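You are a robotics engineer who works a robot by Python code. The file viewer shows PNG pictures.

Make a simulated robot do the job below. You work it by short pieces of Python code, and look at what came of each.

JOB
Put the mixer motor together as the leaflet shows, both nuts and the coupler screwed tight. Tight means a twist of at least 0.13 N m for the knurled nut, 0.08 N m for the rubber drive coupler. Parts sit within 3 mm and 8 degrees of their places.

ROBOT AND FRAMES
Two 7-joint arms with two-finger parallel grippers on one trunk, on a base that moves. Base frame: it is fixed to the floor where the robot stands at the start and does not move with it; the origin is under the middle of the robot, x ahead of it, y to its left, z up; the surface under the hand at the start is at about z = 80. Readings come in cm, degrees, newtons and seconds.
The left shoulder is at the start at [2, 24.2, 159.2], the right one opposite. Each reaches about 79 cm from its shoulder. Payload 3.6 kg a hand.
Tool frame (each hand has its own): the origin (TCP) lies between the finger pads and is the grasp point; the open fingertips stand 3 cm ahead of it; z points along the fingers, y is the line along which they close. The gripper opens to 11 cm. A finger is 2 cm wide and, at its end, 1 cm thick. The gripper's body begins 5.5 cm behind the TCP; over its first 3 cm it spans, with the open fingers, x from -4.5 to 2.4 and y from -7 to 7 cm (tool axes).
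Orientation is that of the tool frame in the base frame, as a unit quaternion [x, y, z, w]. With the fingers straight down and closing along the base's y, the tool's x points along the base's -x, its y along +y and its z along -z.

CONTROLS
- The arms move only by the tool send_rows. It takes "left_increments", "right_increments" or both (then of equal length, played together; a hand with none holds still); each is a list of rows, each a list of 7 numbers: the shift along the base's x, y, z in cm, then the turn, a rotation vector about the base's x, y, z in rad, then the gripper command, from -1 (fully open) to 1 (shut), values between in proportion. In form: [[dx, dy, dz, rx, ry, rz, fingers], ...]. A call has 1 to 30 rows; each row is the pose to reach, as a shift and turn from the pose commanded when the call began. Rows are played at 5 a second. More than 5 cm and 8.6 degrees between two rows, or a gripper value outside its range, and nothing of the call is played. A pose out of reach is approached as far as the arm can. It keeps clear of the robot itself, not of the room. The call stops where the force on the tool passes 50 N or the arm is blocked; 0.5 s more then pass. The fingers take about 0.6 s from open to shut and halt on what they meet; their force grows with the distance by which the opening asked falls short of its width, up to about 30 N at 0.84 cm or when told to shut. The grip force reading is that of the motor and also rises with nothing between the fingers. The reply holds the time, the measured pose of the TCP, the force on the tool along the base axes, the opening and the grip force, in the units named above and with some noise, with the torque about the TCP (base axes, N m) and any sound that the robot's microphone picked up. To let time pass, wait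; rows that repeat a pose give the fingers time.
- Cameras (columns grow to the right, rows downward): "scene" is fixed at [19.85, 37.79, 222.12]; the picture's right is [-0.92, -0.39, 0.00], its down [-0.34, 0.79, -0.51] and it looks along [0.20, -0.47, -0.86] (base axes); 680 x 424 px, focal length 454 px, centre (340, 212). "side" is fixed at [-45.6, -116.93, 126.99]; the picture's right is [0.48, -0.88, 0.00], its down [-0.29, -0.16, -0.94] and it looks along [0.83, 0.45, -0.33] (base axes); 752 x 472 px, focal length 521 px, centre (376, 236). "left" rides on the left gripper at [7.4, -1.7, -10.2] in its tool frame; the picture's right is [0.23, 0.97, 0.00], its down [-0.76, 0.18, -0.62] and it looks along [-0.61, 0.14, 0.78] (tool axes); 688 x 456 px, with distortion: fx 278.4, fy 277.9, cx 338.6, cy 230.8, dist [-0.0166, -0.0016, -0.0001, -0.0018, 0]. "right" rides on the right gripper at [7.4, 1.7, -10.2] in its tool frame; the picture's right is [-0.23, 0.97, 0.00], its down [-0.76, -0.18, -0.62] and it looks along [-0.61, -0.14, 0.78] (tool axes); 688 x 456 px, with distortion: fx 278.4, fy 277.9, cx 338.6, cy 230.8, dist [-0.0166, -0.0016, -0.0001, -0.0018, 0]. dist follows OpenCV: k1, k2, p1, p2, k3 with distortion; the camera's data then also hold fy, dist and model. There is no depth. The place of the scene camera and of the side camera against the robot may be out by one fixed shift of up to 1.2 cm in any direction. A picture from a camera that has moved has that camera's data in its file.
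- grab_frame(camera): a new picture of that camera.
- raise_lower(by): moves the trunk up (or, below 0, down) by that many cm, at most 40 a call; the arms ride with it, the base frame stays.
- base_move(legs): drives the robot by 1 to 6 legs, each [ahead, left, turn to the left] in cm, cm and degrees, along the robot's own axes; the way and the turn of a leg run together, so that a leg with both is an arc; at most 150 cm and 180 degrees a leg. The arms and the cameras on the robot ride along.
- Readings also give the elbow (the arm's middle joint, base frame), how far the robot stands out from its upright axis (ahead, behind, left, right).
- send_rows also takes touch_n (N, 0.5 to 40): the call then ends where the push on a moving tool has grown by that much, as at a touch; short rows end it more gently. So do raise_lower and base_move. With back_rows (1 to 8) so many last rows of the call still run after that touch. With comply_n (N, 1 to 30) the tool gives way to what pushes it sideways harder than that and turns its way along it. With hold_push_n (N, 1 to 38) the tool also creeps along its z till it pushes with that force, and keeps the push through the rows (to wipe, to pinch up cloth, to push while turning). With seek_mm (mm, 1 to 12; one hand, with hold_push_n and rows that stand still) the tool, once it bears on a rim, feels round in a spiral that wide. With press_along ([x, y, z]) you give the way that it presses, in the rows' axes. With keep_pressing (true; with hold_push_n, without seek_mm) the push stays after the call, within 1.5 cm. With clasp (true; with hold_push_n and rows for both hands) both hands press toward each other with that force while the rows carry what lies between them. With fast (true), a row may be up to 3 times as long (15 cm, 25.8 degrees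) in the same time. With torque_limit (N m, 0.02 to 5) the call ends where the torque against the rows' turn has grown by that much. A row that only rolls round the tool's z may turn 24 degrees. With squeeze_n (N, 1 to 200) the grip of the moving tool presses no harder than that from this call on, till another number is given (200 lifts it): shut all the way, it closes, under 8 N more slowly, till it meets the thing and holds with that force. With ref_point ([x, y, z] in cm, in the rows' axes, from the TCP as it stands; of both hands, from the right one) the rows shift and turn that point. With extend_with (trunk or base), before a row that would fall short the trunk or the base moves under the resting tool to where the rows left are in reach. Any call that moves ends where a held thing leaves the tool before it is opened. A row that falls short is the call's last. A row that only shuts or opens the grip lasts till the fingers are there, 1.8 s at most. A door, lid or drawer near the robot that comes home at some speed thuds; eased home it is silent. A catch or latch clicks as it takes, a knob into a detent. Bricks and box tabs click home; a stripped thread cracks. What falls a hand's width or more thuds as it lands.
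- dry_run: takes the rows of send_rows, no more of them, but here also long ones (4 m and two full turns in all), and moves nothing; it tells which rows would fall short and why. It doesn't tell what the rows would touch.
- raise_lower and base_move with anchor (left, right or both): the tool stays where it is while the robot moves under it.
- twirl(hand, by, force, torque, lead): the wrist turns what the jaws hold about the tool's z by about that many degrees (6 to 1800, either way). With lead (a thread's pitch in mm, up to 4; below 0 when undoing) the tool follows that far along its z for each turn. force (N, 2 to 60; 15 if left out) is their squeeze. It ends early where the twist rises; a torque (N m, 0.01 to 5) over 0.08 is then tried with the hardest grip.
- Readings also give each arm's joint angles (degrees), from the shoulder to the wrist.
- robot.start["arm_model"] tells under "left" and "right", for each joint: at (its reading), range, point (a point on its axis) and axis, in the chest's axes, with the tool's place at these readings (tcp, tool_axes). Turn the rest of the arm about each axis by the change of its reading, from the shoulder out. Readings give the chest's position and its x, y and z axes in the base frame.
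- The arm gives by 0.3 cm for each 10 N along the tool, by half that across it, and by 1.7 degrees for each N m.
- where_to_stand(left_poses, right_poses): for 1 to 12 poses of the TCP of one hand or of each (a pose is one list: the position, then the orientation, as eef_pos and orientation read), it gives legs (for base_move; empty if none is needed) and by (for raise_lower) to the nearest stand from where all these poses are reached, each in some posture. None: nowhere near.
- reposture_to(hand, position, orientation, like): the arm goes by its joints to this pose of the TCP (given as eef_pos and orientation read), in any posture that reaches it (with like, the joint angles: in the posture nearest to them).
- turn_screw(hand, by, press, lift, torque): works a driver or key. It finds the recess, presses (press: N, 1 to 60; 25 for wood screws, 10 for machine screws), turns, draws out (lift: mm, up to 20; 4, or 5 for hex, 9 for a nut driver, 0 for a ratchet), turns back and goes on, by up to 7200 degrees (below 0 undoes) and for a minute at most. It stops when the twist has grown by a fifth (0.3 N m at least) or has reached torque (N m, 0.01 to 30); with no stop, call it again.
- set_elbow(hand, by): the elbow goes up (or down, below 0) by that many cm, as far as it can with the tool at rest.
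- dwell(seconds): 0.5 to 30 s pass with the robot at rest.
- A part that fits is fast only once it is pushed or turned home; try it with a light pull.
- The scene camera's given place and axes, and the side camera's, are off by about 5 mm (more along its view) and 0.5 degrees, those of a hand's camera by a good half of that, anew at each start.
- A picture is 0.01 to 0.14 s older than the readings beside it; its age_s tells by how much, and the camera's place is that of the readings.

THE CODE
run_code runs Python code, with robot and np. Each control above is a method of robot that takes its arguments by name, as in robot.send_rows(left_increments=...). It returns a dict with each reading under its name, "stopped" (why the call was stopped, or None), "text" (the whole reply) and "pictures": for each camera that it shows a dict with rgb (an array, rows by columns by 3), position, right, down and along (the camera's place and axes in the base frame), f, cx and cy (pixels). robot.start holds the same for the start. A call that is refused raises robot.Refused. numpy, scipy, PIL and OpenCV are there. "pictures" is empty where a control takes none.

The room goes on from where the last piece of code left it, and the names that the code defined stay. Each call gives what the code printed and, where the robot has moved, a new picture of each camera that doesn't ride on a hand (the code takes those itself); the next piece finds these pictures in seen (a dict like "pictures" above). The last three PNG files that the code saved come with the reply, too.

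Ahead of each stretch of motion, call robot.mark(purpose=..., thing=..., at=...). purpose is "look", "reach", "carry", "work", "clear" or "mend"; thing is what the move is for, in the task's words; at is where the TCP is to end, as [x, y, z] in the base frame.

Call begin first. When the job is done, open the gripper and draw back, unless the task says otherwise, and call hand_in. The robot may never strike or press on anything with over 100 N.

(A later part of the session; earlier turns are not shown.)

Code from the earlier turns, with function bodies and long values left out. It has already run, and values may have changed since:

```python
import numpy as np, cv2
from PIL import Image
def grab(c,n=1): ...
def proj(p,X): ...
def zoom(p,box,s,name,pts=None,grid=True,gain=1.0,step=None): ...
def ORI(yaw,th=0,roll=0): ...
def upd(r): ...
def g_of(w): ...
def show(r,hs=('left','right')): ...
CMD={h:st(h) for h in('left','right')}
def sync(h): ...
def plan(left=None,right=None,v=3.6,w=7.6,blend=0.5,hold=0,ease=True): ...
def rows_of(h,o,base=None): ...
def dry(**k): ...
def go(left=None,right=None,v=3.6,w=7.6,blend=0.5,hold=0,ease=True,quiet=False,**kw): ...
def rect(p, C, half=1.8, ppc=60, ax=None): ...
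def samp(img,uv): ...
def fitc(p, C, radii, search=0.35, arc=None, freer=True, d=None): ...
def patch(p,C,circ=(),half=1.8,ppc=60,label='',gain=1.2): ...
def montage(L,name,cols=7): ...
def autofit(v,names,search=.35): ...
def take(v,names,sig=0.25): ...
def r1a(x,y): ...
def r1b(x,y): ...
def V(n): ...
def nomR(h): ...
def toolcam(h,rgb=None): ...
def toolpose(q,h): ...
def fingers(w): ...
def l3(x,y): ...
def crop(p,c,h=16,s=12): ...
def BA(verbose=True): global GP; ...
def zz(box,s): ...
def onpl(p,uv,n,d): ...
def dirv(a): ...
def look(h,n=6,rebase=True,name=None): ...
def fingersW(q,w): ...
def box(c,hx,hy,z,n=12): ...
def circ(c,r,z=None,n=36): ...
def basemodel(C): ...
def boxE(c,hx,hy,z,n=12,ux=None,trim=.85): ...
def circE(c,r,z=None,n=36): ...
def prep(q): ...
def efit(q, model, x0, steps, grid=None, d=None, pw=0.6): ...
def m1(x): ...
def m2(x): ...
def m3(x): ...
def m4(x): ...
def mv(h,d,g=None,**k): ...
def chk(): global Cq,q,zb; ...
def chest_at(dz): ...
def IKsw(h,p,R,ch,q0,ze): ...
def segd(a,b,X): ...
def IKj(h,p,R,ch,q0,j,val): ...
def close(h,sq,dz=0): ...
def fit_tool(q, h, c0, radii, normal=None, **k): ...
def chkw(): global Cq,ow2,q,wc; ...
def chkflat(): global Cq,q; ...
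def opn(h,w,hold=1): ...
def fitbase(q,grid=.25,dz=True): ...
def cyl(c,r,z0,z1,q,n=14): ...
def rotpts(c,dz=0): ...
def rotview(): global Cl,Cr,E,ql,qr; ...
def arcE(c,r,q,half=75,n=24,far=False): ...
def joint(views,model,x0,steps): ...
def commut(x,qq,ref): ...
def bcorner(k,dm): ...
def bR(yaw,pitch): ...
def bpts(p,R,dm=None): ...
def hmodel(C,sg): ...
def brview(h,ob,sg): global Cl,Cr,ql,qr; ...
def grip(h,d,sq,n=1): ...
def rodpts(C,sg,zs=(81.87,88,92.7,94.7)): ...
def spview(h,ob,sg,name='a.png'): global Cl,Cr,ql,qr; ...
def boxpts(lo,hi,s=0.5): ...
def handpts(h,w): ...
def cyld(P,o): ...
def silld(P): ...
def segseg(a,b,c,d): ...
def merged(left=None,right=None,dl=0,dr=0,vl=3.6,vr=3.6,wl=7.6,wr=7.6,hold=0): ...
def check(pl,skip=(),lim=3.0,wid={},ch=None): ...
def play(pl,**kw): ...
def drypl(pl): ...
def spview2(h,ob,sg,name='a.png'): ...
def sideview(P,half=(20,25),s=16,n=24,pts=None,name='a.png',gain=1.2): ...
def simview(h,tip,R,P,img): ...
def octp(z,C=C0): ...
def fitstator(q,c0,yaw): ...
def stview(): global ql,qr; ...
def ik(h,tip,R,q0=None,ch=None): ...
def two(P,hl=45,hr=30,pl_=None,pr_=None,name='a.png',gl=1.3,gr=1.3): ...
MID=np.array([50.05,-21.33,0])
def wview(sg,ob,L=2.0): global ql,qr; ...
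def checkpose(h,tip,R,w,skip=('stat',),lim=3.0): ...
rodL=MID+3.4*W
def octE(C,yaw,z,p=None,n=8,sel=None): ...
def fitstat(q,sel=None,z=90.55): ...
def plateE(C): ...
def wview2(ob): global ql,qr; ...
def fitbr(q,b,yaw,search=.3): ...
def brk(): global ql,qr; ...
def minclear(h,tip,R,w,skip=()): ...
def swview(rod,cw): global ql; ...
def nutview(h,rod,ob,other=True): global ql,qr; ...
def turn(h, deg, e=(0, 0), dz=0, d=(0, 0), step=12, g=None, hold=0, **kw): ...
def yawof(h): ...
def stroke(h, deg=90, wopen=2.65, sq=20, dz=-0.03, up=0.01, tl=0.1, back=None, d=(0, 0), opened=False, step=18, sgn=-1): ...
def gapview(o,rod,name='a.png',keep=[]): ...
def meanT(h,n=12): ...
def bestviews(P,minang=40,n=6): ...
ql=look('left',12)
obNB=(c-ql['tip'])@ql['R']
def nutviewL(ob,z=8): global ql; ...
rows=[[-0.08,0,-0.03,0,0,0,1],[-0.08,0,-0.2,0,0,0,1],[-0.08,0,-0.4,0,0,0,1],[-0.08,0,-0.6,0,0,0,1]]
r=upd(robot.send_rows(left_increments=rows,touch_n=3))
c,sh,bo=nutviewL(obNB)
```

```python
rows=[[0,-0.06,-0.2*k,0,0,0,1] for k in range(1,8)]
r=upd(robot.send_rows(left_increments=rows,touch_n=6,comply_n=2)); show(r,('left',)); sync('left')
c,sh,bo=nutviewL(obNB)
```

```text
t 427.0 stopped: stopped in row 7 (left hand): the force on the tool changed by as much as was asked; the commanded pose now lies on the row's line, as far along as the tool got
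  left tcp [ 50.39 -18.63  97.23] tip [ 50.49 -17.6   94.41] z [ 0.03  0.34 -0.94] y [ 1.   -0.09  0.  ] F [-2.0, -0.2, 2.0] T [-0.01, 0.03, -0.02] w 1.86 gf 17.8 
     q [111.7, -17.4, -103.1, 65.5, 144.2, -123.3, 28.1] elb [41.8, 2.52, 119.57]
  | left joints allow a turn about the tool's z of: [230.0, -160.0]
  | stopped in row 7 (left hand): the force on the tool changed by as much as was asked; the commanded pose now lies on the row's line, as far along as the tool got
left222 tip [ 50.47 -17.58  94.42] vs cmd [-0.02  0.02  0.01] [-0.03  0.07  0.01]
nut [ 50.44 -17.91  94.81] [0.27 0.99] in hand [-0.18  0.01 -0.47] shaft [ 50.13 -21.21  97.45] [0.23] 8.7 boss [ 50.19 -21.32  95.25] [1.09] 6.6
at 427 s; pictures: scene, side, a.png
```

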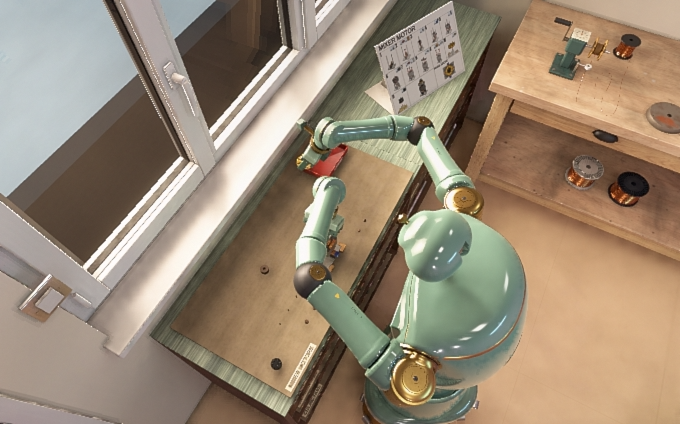

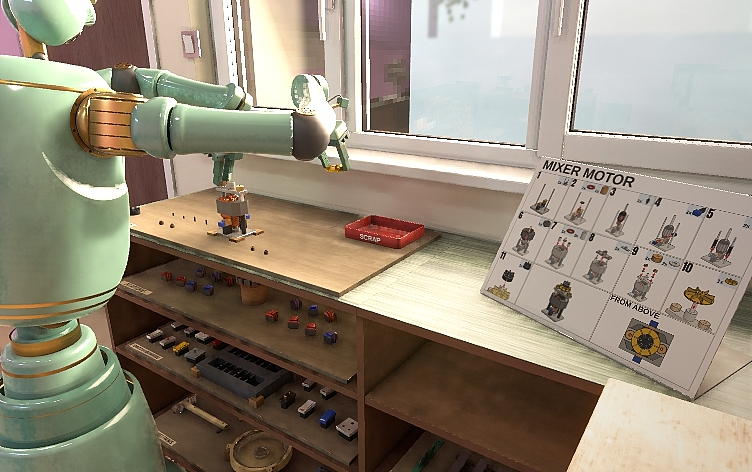

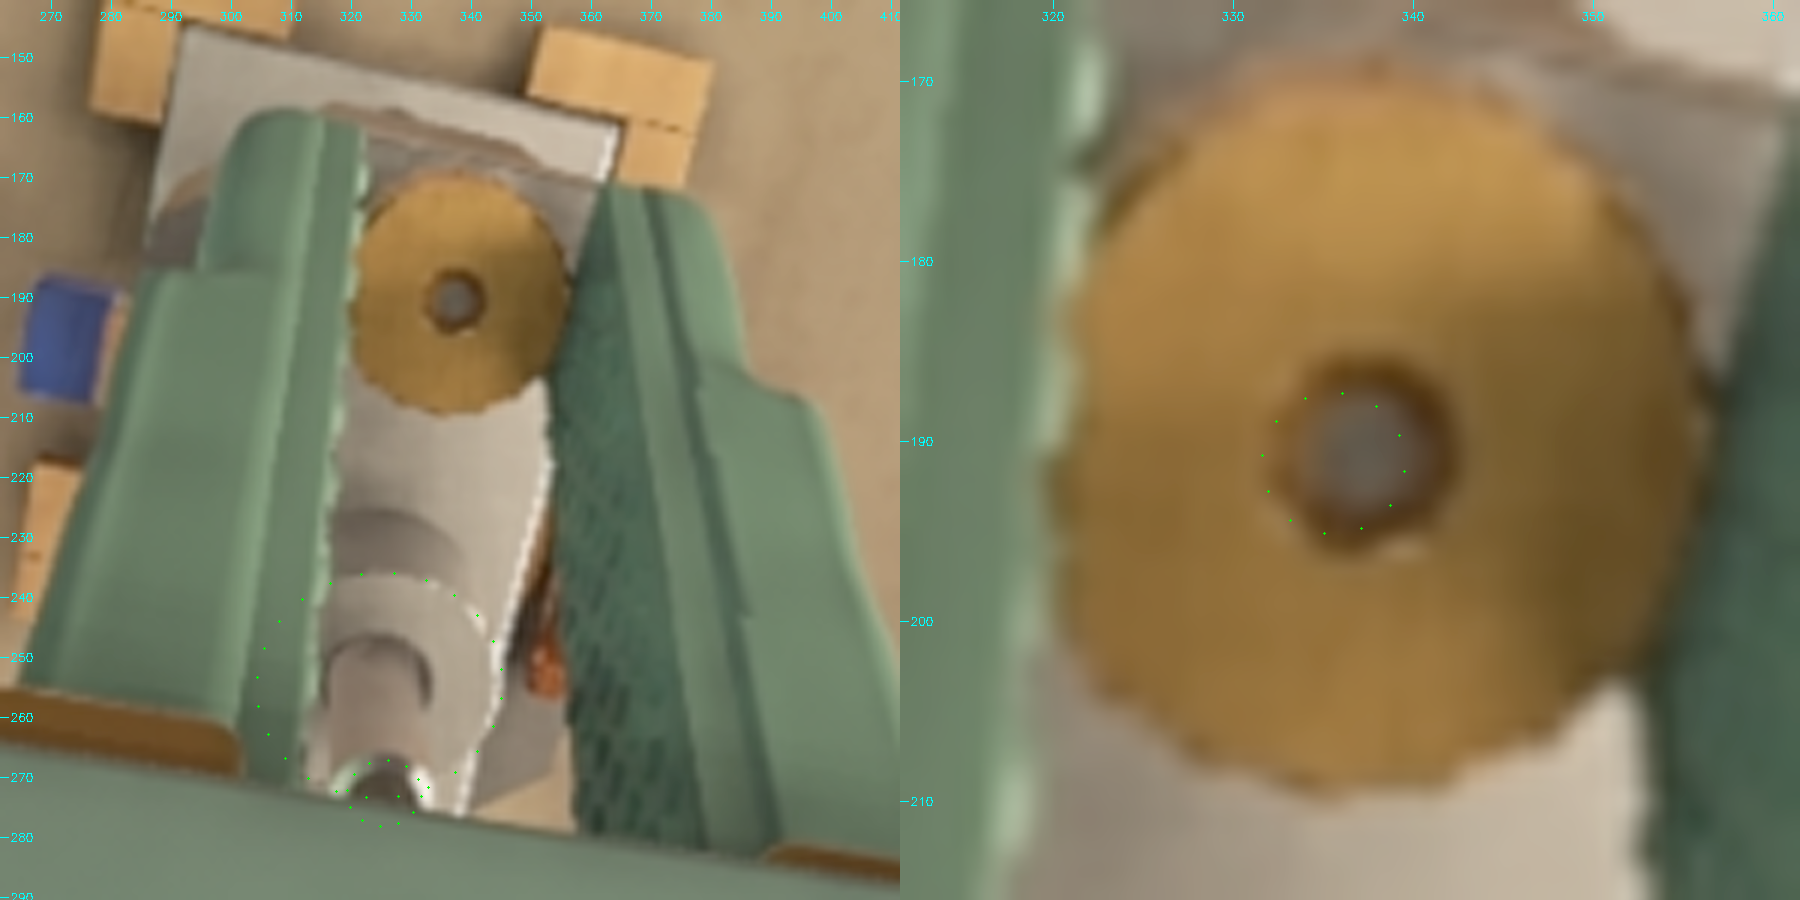

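```python
cN=np.array([50.41,-17.92])
wl=[(np.r_[cN+[0.01,0.12],94.2],ORI(-88,-7),g_of(2.7)),(np.r_[cN,94.05],ORI(-72,0),g_of(2.7)),(np.r_[cN,94.05],ORI(-51,0),g_of(2.7))]
robot.mark(purpose='work',thing='second knurled nut (screw it down on the left rod)',at=[50.4,-17.9,97.05])
r=opn('left',2.7,hold=0)
pl=merged(wl,None,vl=1.0,wl=7.5,hold=1); check(pl,lim=0.6,skip=('stat','rodL')); drypl(pl)
```

```text
11 rows; arm axes [19.5  0. ] hands [8.4 0. ] {('left', 'finger', 'br50'): (0.58, 5), ('left', 'finger', 'br40'): (0.58, 5), ('left', 'finger', 'br60'): (0.58, 8), ('left', 'finger', 'br61'): (0.58, 8), ('left', 'finger', 'br41'): (0.58, 8), ('left', 'finger', 'br51'): (0.58, 8), ('left', 'finger', 'br30'): (0.58, 9), ('left', 'finger', 'boss'): (0.34, 9)} end q {'left': array([ 112.,   -3., -101.,   82.,  132.,  -97.,   61.])}
every row is in reach
at 428 s; pictures: scene, side
```

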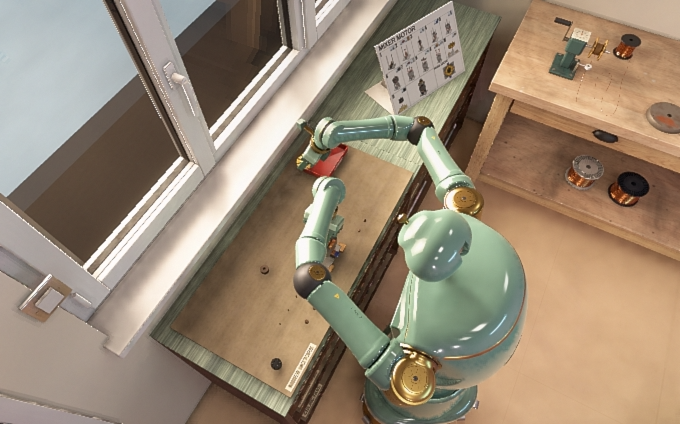

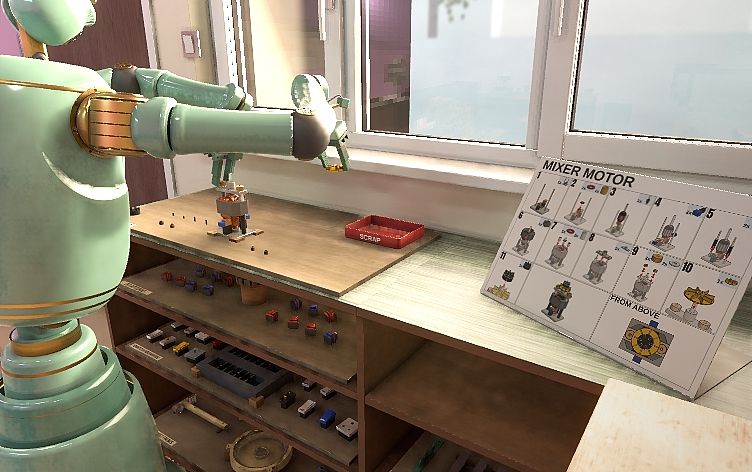

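```python
r=play(pl,touch_n=8)
def nutL(ztop=94.78):
    global ql
    q=ql=look('left',16); c,rs,s=fitc(q,np.r_[cN,ztop],[0.27,1.0],search=.35)
    print('nut',c,rs,round(s,1),'in hand',(c-q['tip'])@q['R'],'px',proj(q,c)[0],'yaw',yawof('left'))
    return c,zoom(q,(287,140,387,240),8,None,gain=1.3,pts=proj(q,circ(c,1.0,ztop,24)[:,:3]))
c,A=nutL(); Image.fromarray(A).save('a.png')
```

```text
t 430.3 stopped: None
  left tcp [ 50.38 -17.89  96.99] tip [ 50.38 -17.89  93.99] z [ 0.  0. -1.] y [0.78 0.63 0.  ] F [-0.4, 0.2, 0.1] T [0.01, 0.02, 0.0] w 2.7 gf 0.1 
     q [112.2, -3.0, -100.8, 82.3, 132.3, -96.3, 61.0] elb [44.05, 10.02, 120.29]
  | left joints allow a turn about the tool's z of: [270.0, -140.0]
  err left [-0.03  0.03 -0.06] [ 0.    0.   -0.08]
left223 tip [ 50.34 -17.91  93.97] vs cmd [-0.07  0.01 -0.08] [-0.1  -0.05 -0.16]
nut [ 50.4  -17.89  94.78] [0.28 0.96] 13.9 in hand [-0.02  0.06 -0.81] px [339.06 191.49] yaw -51.07946563660603
at 430 s; pictures: scene, side, a.png
```

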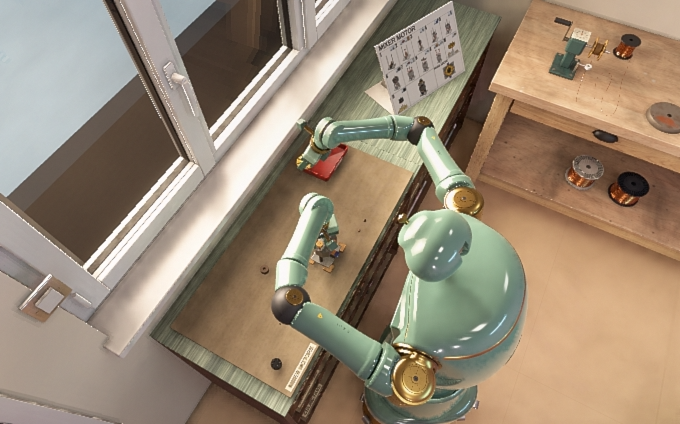

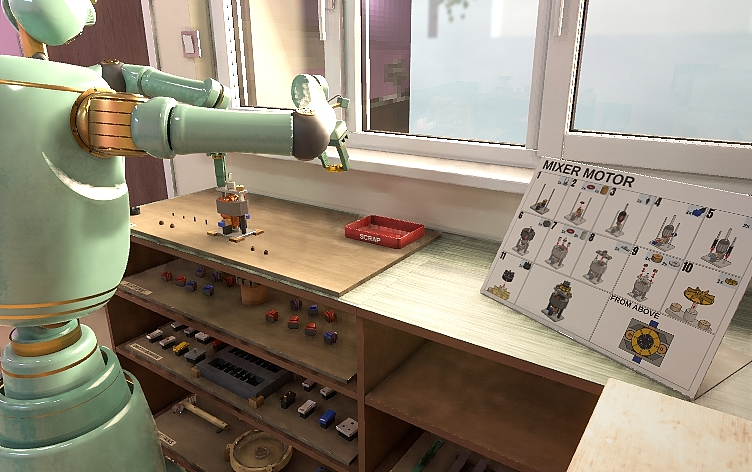

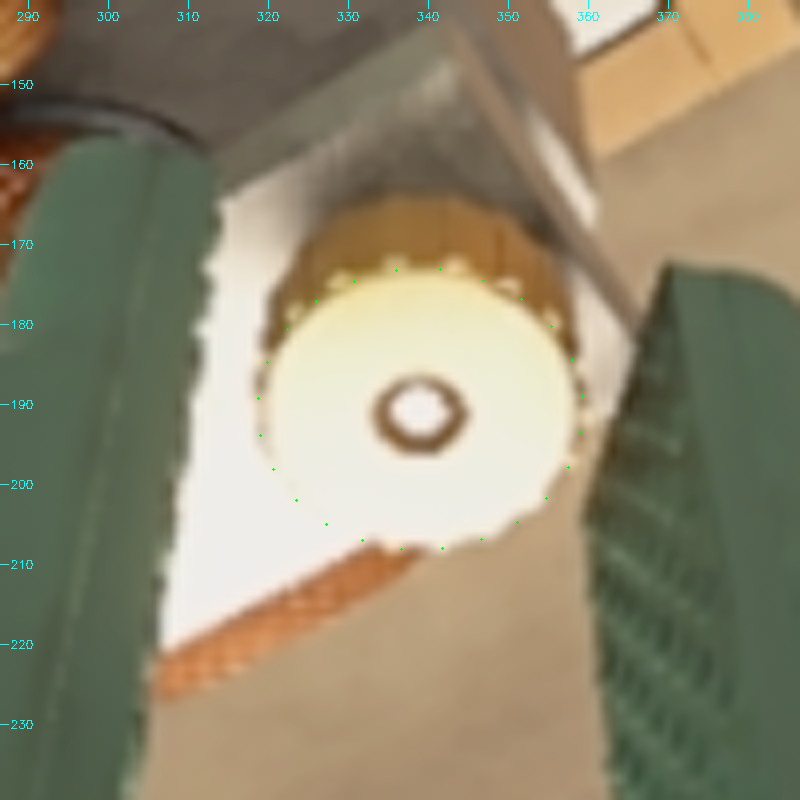

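```python
r=stroke('left',deg=88,back=0,opened=True,d=(0.03,0.02),up=0,dz=-0.04)
for i in range(3):
    if r['stopped']: break
    r=stroke('left',deg=88,dz=-0.03,up=0.015)
c,B=nutL(94.7); Image.fromarray(np.concatenate([A,B],1)).save('a.png')
```

```text
back t430.8 w1.92 F[1.0, -1.4, 1.1] T[-0.02, 0.02, 0.06] None | turn t 432.2 pos [50.43, -17.92, 96.87] w 1.89 F [-3.2, 1.0, 0.2] T [0.01, 0.04, 0.04] yaw -139 None
back t434.9 w1.85 F[-2.0, 1.7, 0.1] T[0.02, 0.0, 0.03] None | turn t 436.5 pos [50.56, -17.99, 96.87] w 1.85 F [1.4, 0.8, 0.0] T [0.05, -0.04, 0.05] yaw -139 None
back t438.6 w1.91 F[0.7, 0.0, 2.6] T[0.02, -0.03, -0.03] None | turn t 440.0 pos [50.52, -17.78, 96.96] w 1.9 F [2.6, -1.5, 0.1] T [-0.01, -0.05, -0.01] yaw -139 None
back t442.5 w1.86 F[0.3, 1.0, 2.3] T[-0.02, 0.02, 0.0] None | turn t 444.1 pos [50.57, -17.84, 97.03] w 1.89 F [2.0, 1.8, 2.0] T [0.08, 0.01, 0.02] yaw -139 None
left224 tip [ 50.56 -17.7   93.86] vs cmd [ 0.19  0.19 -0.02] [ 0.17 -0.24  0.19]
nut [ 50.46 -17.75  94.7 ] [0.23 0.99] 10.1 in hand [-0.11 -0.02 -0.84] px [337.05 192.97] yaw -139.03525603970132
at 444 s; pictures: scene, side, a.png
```

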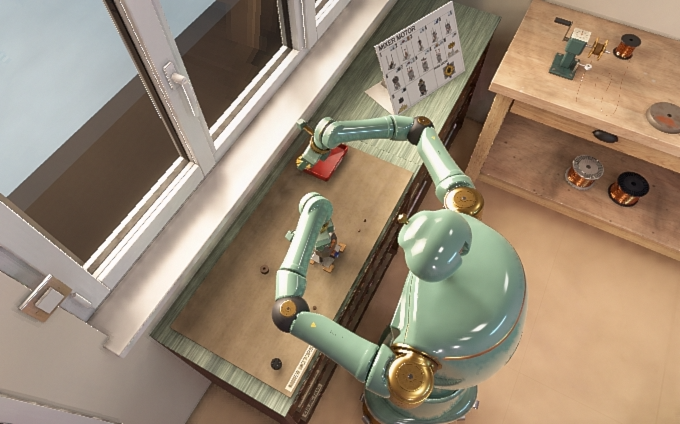

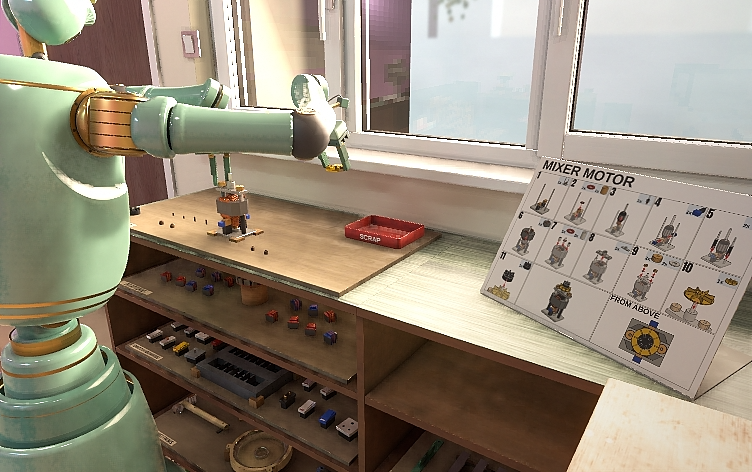

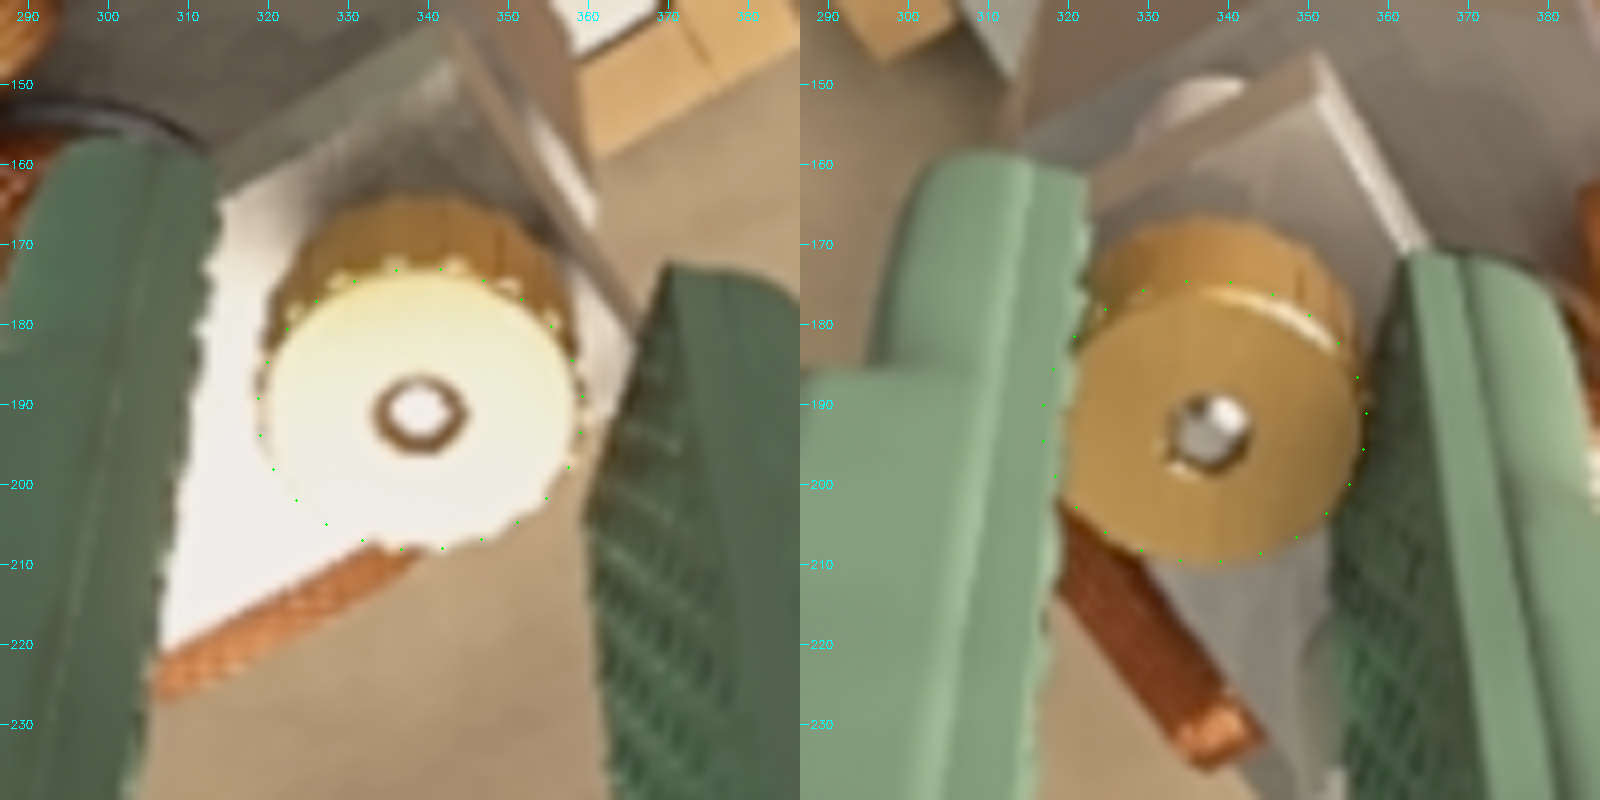

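```python
for i in range(9):
    r=stroke('left',deg=88,dz=-0.02,up=0.012)
    if r['stopped']: break
c,A=nutL(94.52); Image.fromarray(np.concatenate([B,A],1)).save('a.png')
```

```text
back t446.2 w1.94 F[0.9, 0.0, 0.7] T[0.03, -0.09, 0.03] None | turn t 447.7 pos [50.39, -17.95, 96.86] w 1.93 F [-1.8, 1.3, 0.3] T [0.0, 0.01, 0.03] yaw -139 None
back t450.3 w1.87 F[2.0, -0.3, 2.8] T[0.03, -0.05, -0.02] None | turn t 451.7 pos [50.35, -17.97, 96.84] w 1.87 F [1.0, 2.0, 2.1] T [0.06, -0.01, -0.03] yaw -139 None
back t453.6 w1.91 F[2.5, -0.6, 2.8] T[0.01, -0.07, 0.02] None | turn t 455.1 pos [50.54, -17.91, 96.79] w 1.93 F [-0.1, -1.2, -2.0] T [-0.04, -0.02, 0.01] yaw -139 None
back t457.5 w1.92 F[-0.2, -1.8, 0.1] T[0.02, -0.08, 0.01] None | turn t 458.9 pos [50.57, -17.89, 96.75] w 1.92 F [-2.2, -1.9, 0.5] T [-0.03, 0.07, 0.02] yaw -139 None
back t461.4 w1.91 F[1.3, -1.4, 1.7] T[-0.03, -0.04, 0.03] None | turn t 462.8 pos [50.59, -17.95, 96.81] w 1.9 F [-2.3, 1.0, 1.3] T [0.02, 0.02, -0.08] yaw -139 None
back t465.3 w1.89 F[-2.6, 1.1, 1.9] T[0.04, -0.04, -0.01] None | turn t 466.7 pos [50.58, -17.96, 96.86] w 1.88 F [0.4, 0.5, 2.7] T [0.06, 0.03, 0.01] yaw -139 None
back t469.3 w1.91 F[-2.0, 1.1, 0.3] T[0.0, 0.02, 0.0] None | turn t 470.9 pos [50.51, -17.81, 96.8] w 1.86 F [-1.4, -1.7, 0.5] T [-0.01, -0.03, -0.01] yaw -139 None
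back t473.0 w1.9 F[-3.2, -0.1, -0.6] T[-0.01, 0.01, -0.02] None | turn t 474.5 pos [50.51, -17.83, 96.8] w 1.85 F [-1.3, 1.0, 0.0] T [0.0, 0.01, 0.01] yaw -139 None
back t476.6 w1.88 F[2.1, 3.1, 2.5] T[0.11, -0.02, -0.04] None | turn t 478.0 pos [50.41, -17.88, 96.9] w 1.86 F [-1.9, 1.0, 0.6] T [0.04, 0.03, 0.0] yaw -139 None
left225 tip [ 50.31 -17.98  93.87] vs cmd [-0.25 -0.28  0.07] [ 0.05  0.   -0.06]
nut [ 50.36 -17.96  94.52] [0.25 0.98] 10.0 in hand [ 0.06  0.02 -0.65] px [338.65 188.49] yaw -139.14276570407299
at 478 s; pictures: scene, side, a.png
```

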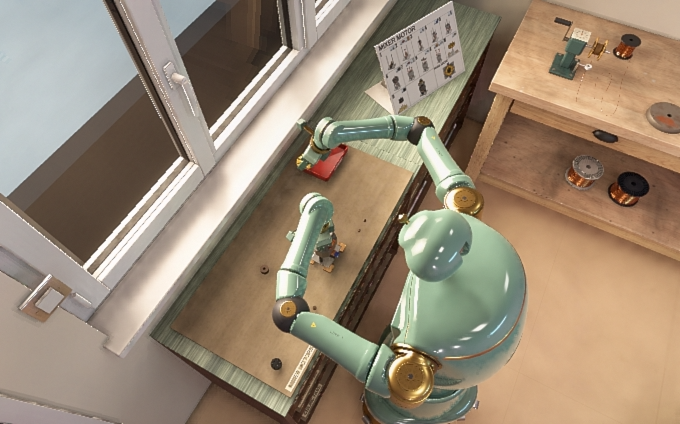

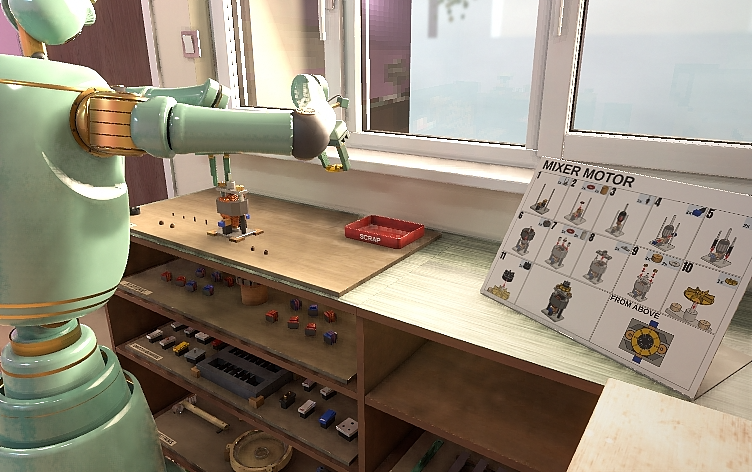

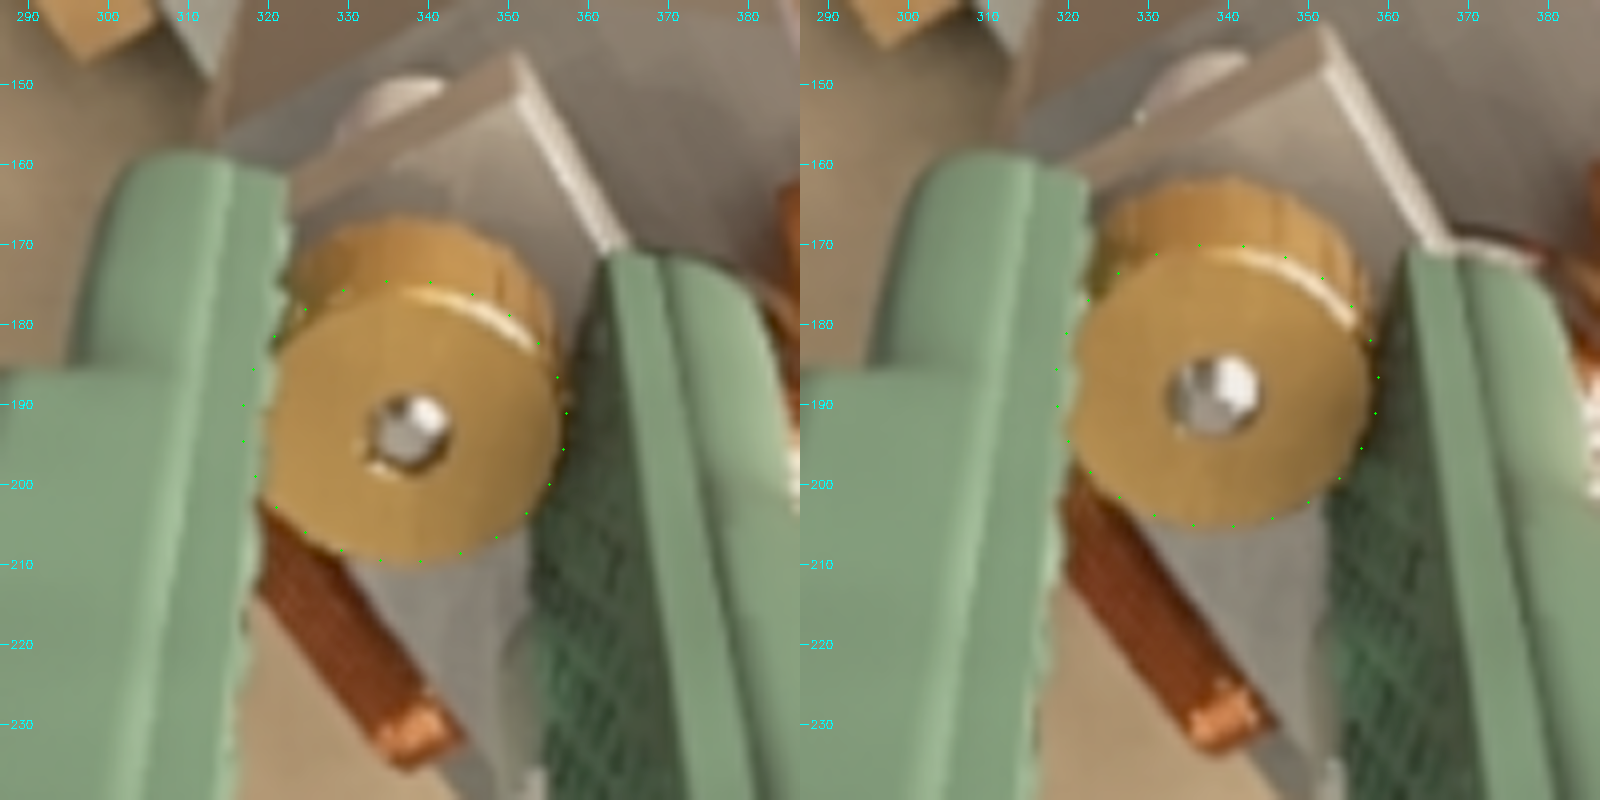

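```python
for i in range(7):
    r=stroke('left',deg=88,dz=-0.02,up=0.015,sq=30,tl=0.15,step=11)
    if r['stopped']: break
print(r.get('sound'))
c,B=nutL(94.45); Image.fromarray(np.concatenate([A,B],1)).save('a.png')
```

```text
back t480.4 w1.86 F[-0.2, 1.2, 2.0] T[0.0, -0.06, 0.02] None | turn t 482.4 pos [50.35, -17.91, 96.85] w 1.86 F [-1.3, 0.7, 1.8] T [0.0, 0.11, 0.04] yaw -139 None
back t485.0 w1.86 F[-1.0, 0.7, 0.2] T[0.0, -0.06, 0.01] None | turn t 487.0 pos [50.34, -17.9, 96.83] w 1.86 F [2.1, -2.0, 0.2] T [-0.01, 0.0, 0.0] yaw -139 None
back t489.2 w1.85 F[0.3, 0.1, 0.5] T[-0.04, 0.06, 0.0] None | turn t 491.3 pos [50.3, -17.94, 96.84] w 1.84 F [-3.2, 1.8, 1.5] T [-0.01, 0.08, 0.04] yaw -139 None
back t493.4 w1.83 F[0.8, 0.2, 0.6] T[0.0, -0.04, 0.02] None | turn t 495.1 pos [50.43, -17.8, 96.86] w 1.82 F [-0.2, 1.1, 0.8] T [0.08, -0.01, -0.07] yaw -104 stopped in row 6 (left hand): the torque grew by the amount asked; the commanded pose is now the measured one
None
left226 tip [ 50.4  -17.77  93.64] vs cmd [-0.03  0.03 -0.22] [0.04 0.1  0.08]
nut [ 50.4  -17.78  94.45] [0.25 0.98] 8.6 in hand [-0.    0.   -0.81] px [338.03 191.02] yaw -103.96867903196176
at 495 s; pictures: scene, side, a.png
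```

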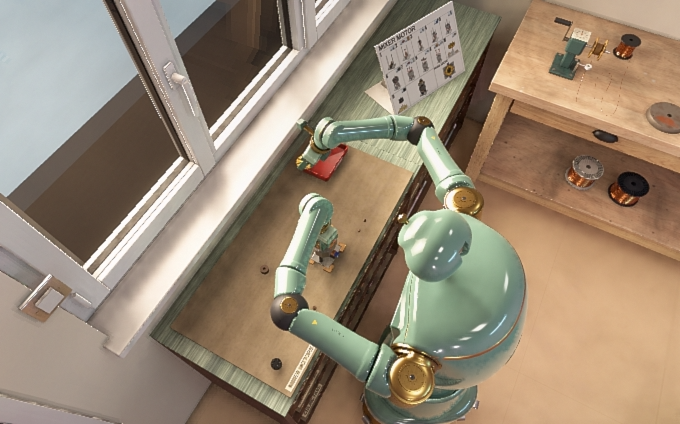

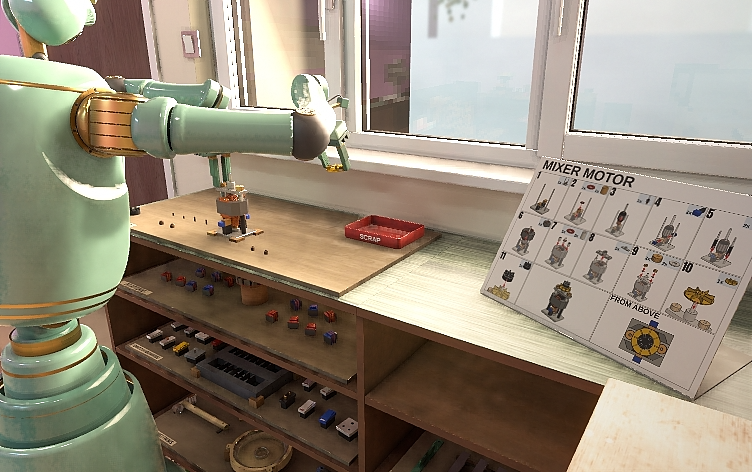

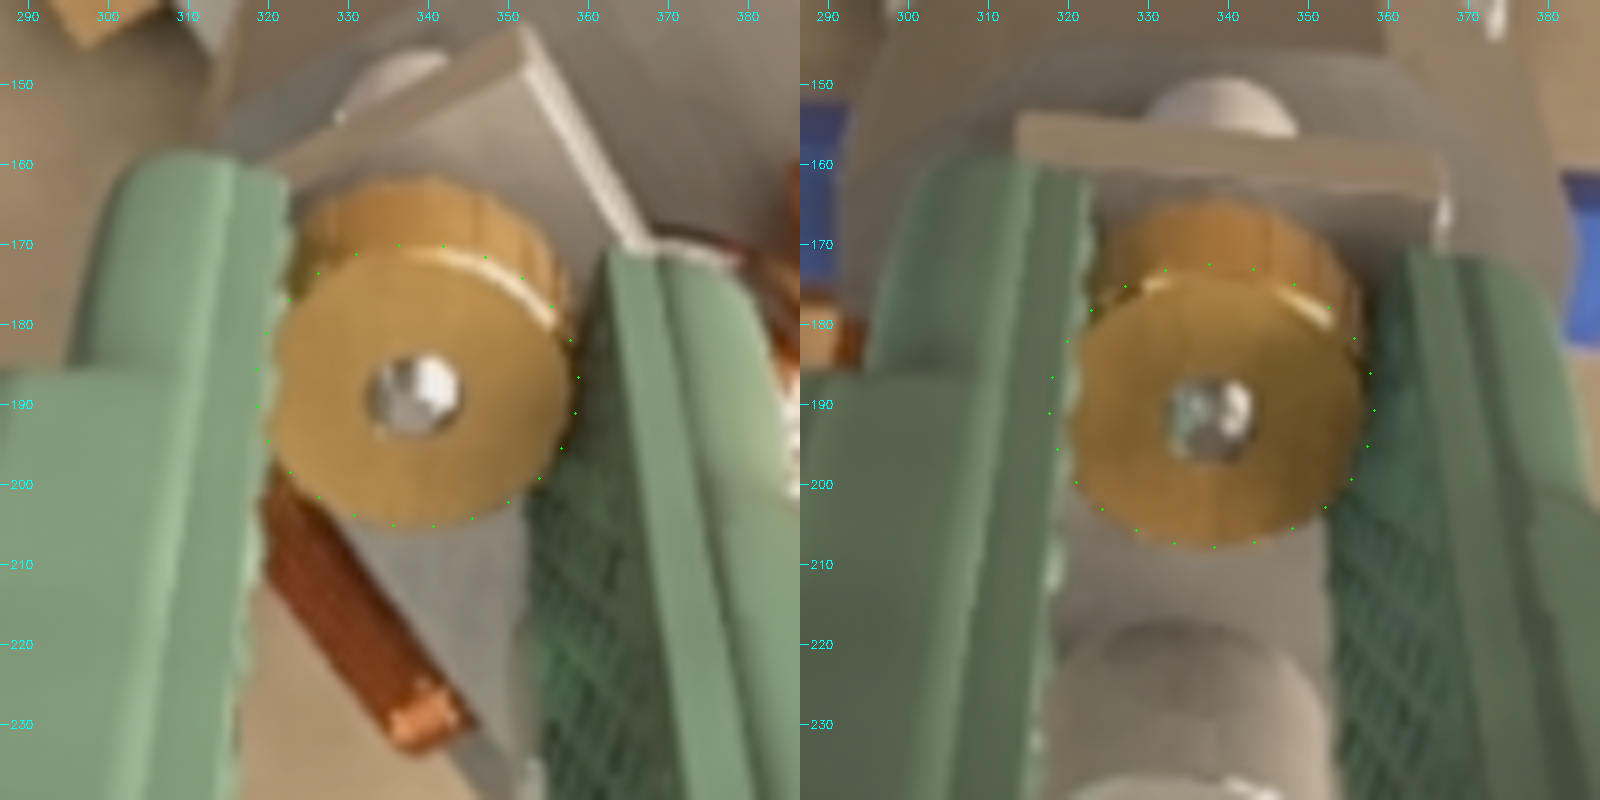

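```python
zax=-CMD['left'][1][:,2]
rows=[[0,0,0,*(-zax*np.radians(a)),1.0] for a in np.arange(3,31,3.)]
r=upd(robot.send_rows(left_increments=rows,torque_limit=0.25)); show(r,('left',)); print(r['left_torque'],r.get('sound'))
sync('left'); print(yawof('left'))
c,A=nutL(94.45); Image.fromarray(np.concatenate([B,A],1)).save('a.png')
```

```text
t 498.2 stopped: None
  left tcp [ 50.47 -17.77  96.86] tip [ 50.48 -17.78  93.86] z [ 0. -0. -1.] y [ 0.73 -0.69  0.01] F [2.1, -1.1, -1.1] T [-0.02, -0.03, 0.22] w 1.82 gf 30.2 
     q [99.9, -1.7, -86.6, 82.8, 126.2, -113.7, -11.5] elb [44.39, 10.7, 113.85]
  | left joints allow a turn about the tool's z of: [190.0, -220.0]
[-0.02, -0.03, 0.22] None
-133.33201499546493
left227 tip [ 50.56 -17.86  93.7 ] vs cmd [ 0.07 -0.07 -0.16] [-0.06  0.12 -0.  ]
nut [ 50.47 -17.92  94.45] [0.28 0.99] 9.0 in hand [-0.1  -0.01 -0.75] px [337.24 192.06] yaw -133.33201499546493
at 498 s; pictures: scene, side, a.png
```

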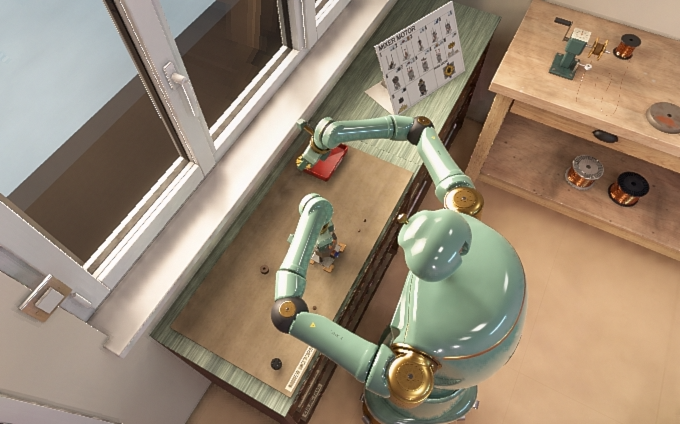

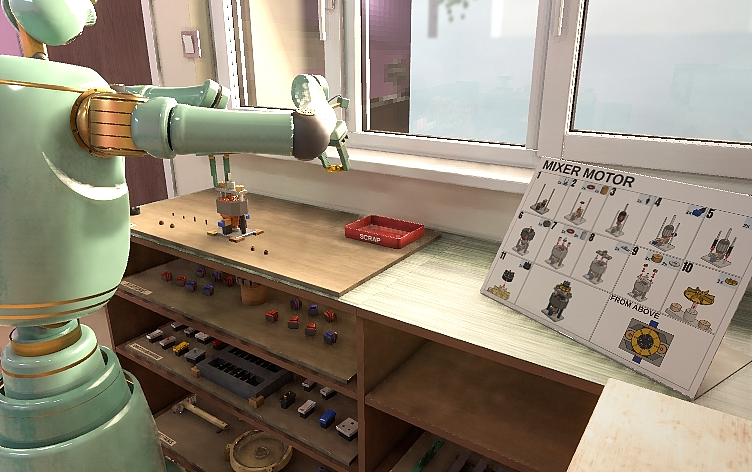

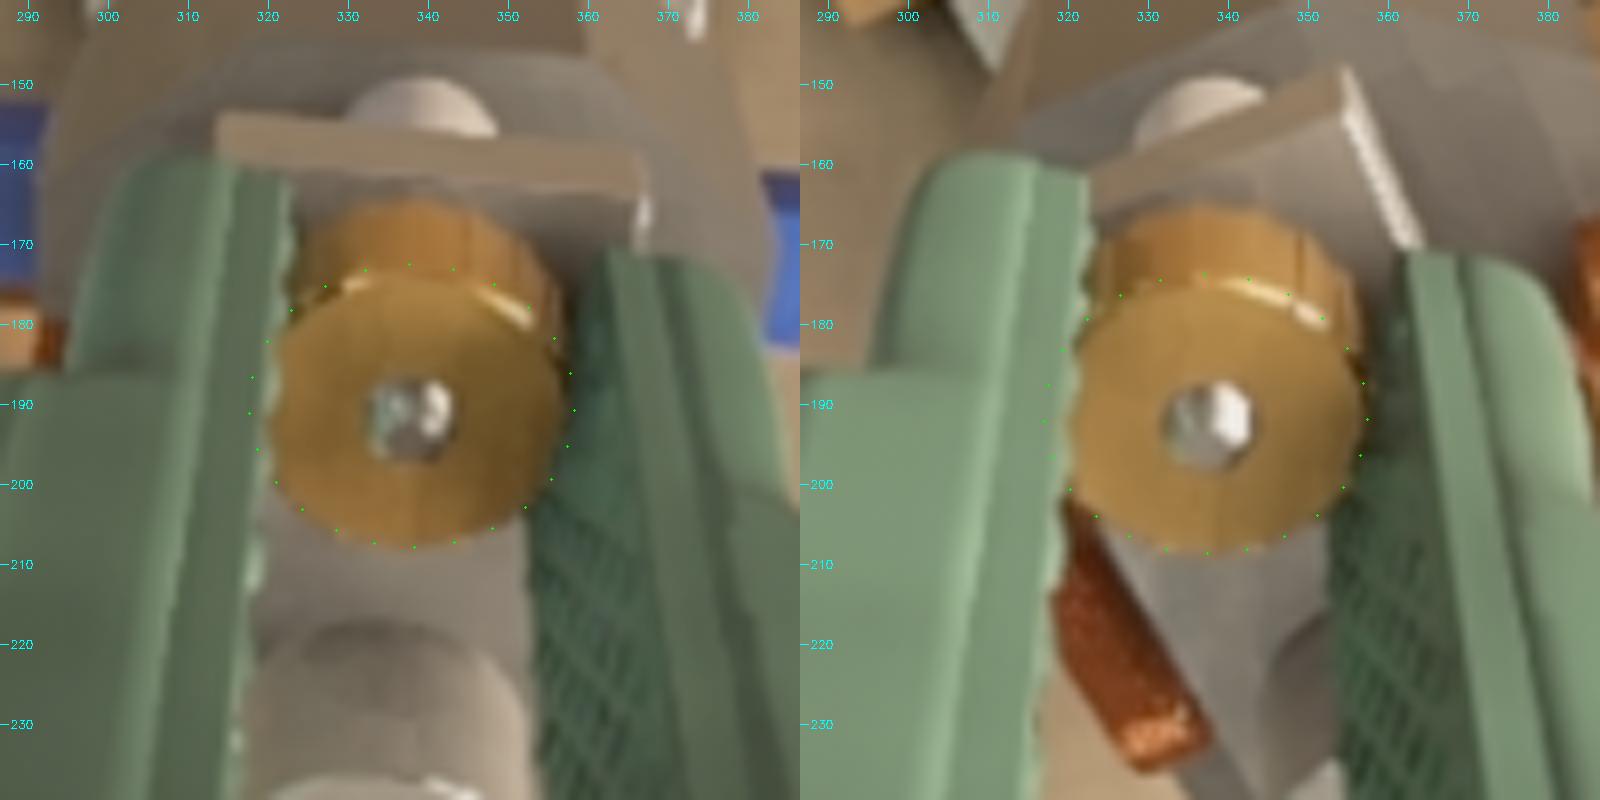

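```python
qs=grab('side',40)
Image.fromarray(zoom(qs,(480,230,740,400),6,None,gain=1.5)).save('a.png')
CP=np.array([48.9,17.8,83.0])
L=bestviews(CP,0,40); print([(round(a,1),round(b),k) for a,b,k,u in L])
ims=[]
sel=L[:2]+[x for x in L if x[1]>45][:3]+[x for x in L if x[1]<30][:3]
for a,b,k,u in (sel+sel)[:8]:
    u=u.round().astype(int); q=V(k); hw=45
    x0=int(np.clip(u[0]-hw,0,q['rgb'].shape[1]-2*hw)); y0=int(np.clip(u[1]-hw,0,q['rgb'].shape[0]-2*hw))
    ims.append(zoom(q,(x0,y0,x0+2*hw,y0+2*hw),5,None,gain=2.0))
Image.fromarray(np.concatenate([np.concatenate(ims[:4],1),np.concatenate(ims[4:8],1)],0)).save('b.png')
```

```text
[(np.float64(14.7), 38, 'left110'), (np.float64(14.7), 38, 'left112'), (np.float64(12.3), 31, 'left109'), (np.float64(12.3), 31, 'left106'), (np.float64(10.2), 64, 'left50'), (np.float64(9.9), 20, 'left103'), (np.float64(8.0), 55, 'right102'), (np.float64(7.3), 51, 'left196'), (np.float64(7.3), 51, 'left188'), (np.float64(7.3), 51, 'left206'), (np.float64(7.3), 51, 'left190'), (np.float64(7.3), 51, 'left191'), (np.float64(7.3), 51, 'left194'), (np.float64(7.3), 51, 'left186'), (np.float64(7.3), 51, 'left200'), (np.float64(7.3), 51, 'left207'), (np.float64(7.3), 51, 'left205'), (np.float64(7.3), 51, 'left202'), (np.float64(7.3), 51, 'left203'), (np.float64(7.3), 51, 'left182'), (np.float64(7.3), 51, 'left184'), (np.float64(7.3), 51, 'left204'), (np.float64(7.3), 51, 'left198'), (np.float64(7.3), 51, 'left209'), (np.float64(7.0), 52, 'left160'), (np.float64(7.0), 52, 'left162'), (np.float64(7.0), 52, 'left158'), (np.float64(7.0), 52, 'left153'), (np.float64(7.0), 52, 'left156'), (np.float64(6.1), 44, 'left0'), (np.float64(5.9), 46, 'left1'), (np.float64(5.7), 57, 'right163'), (np.float64(5.6), 55, 'right101'), (np.float64(5.6), 55, 'right99'),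 (np.float64(5.6), 55, 'right95'), (np.float64(5.6), 55, 'right97'), (np.float64(5.5), 55, 'right161'), (np.float64(5.5), 67, 'right90'), (np.float64(5.3), 52, 'right157'), (np.float64(5.3), 52, 'right159')]
at 498 s; pictures: a.png, b.png
```

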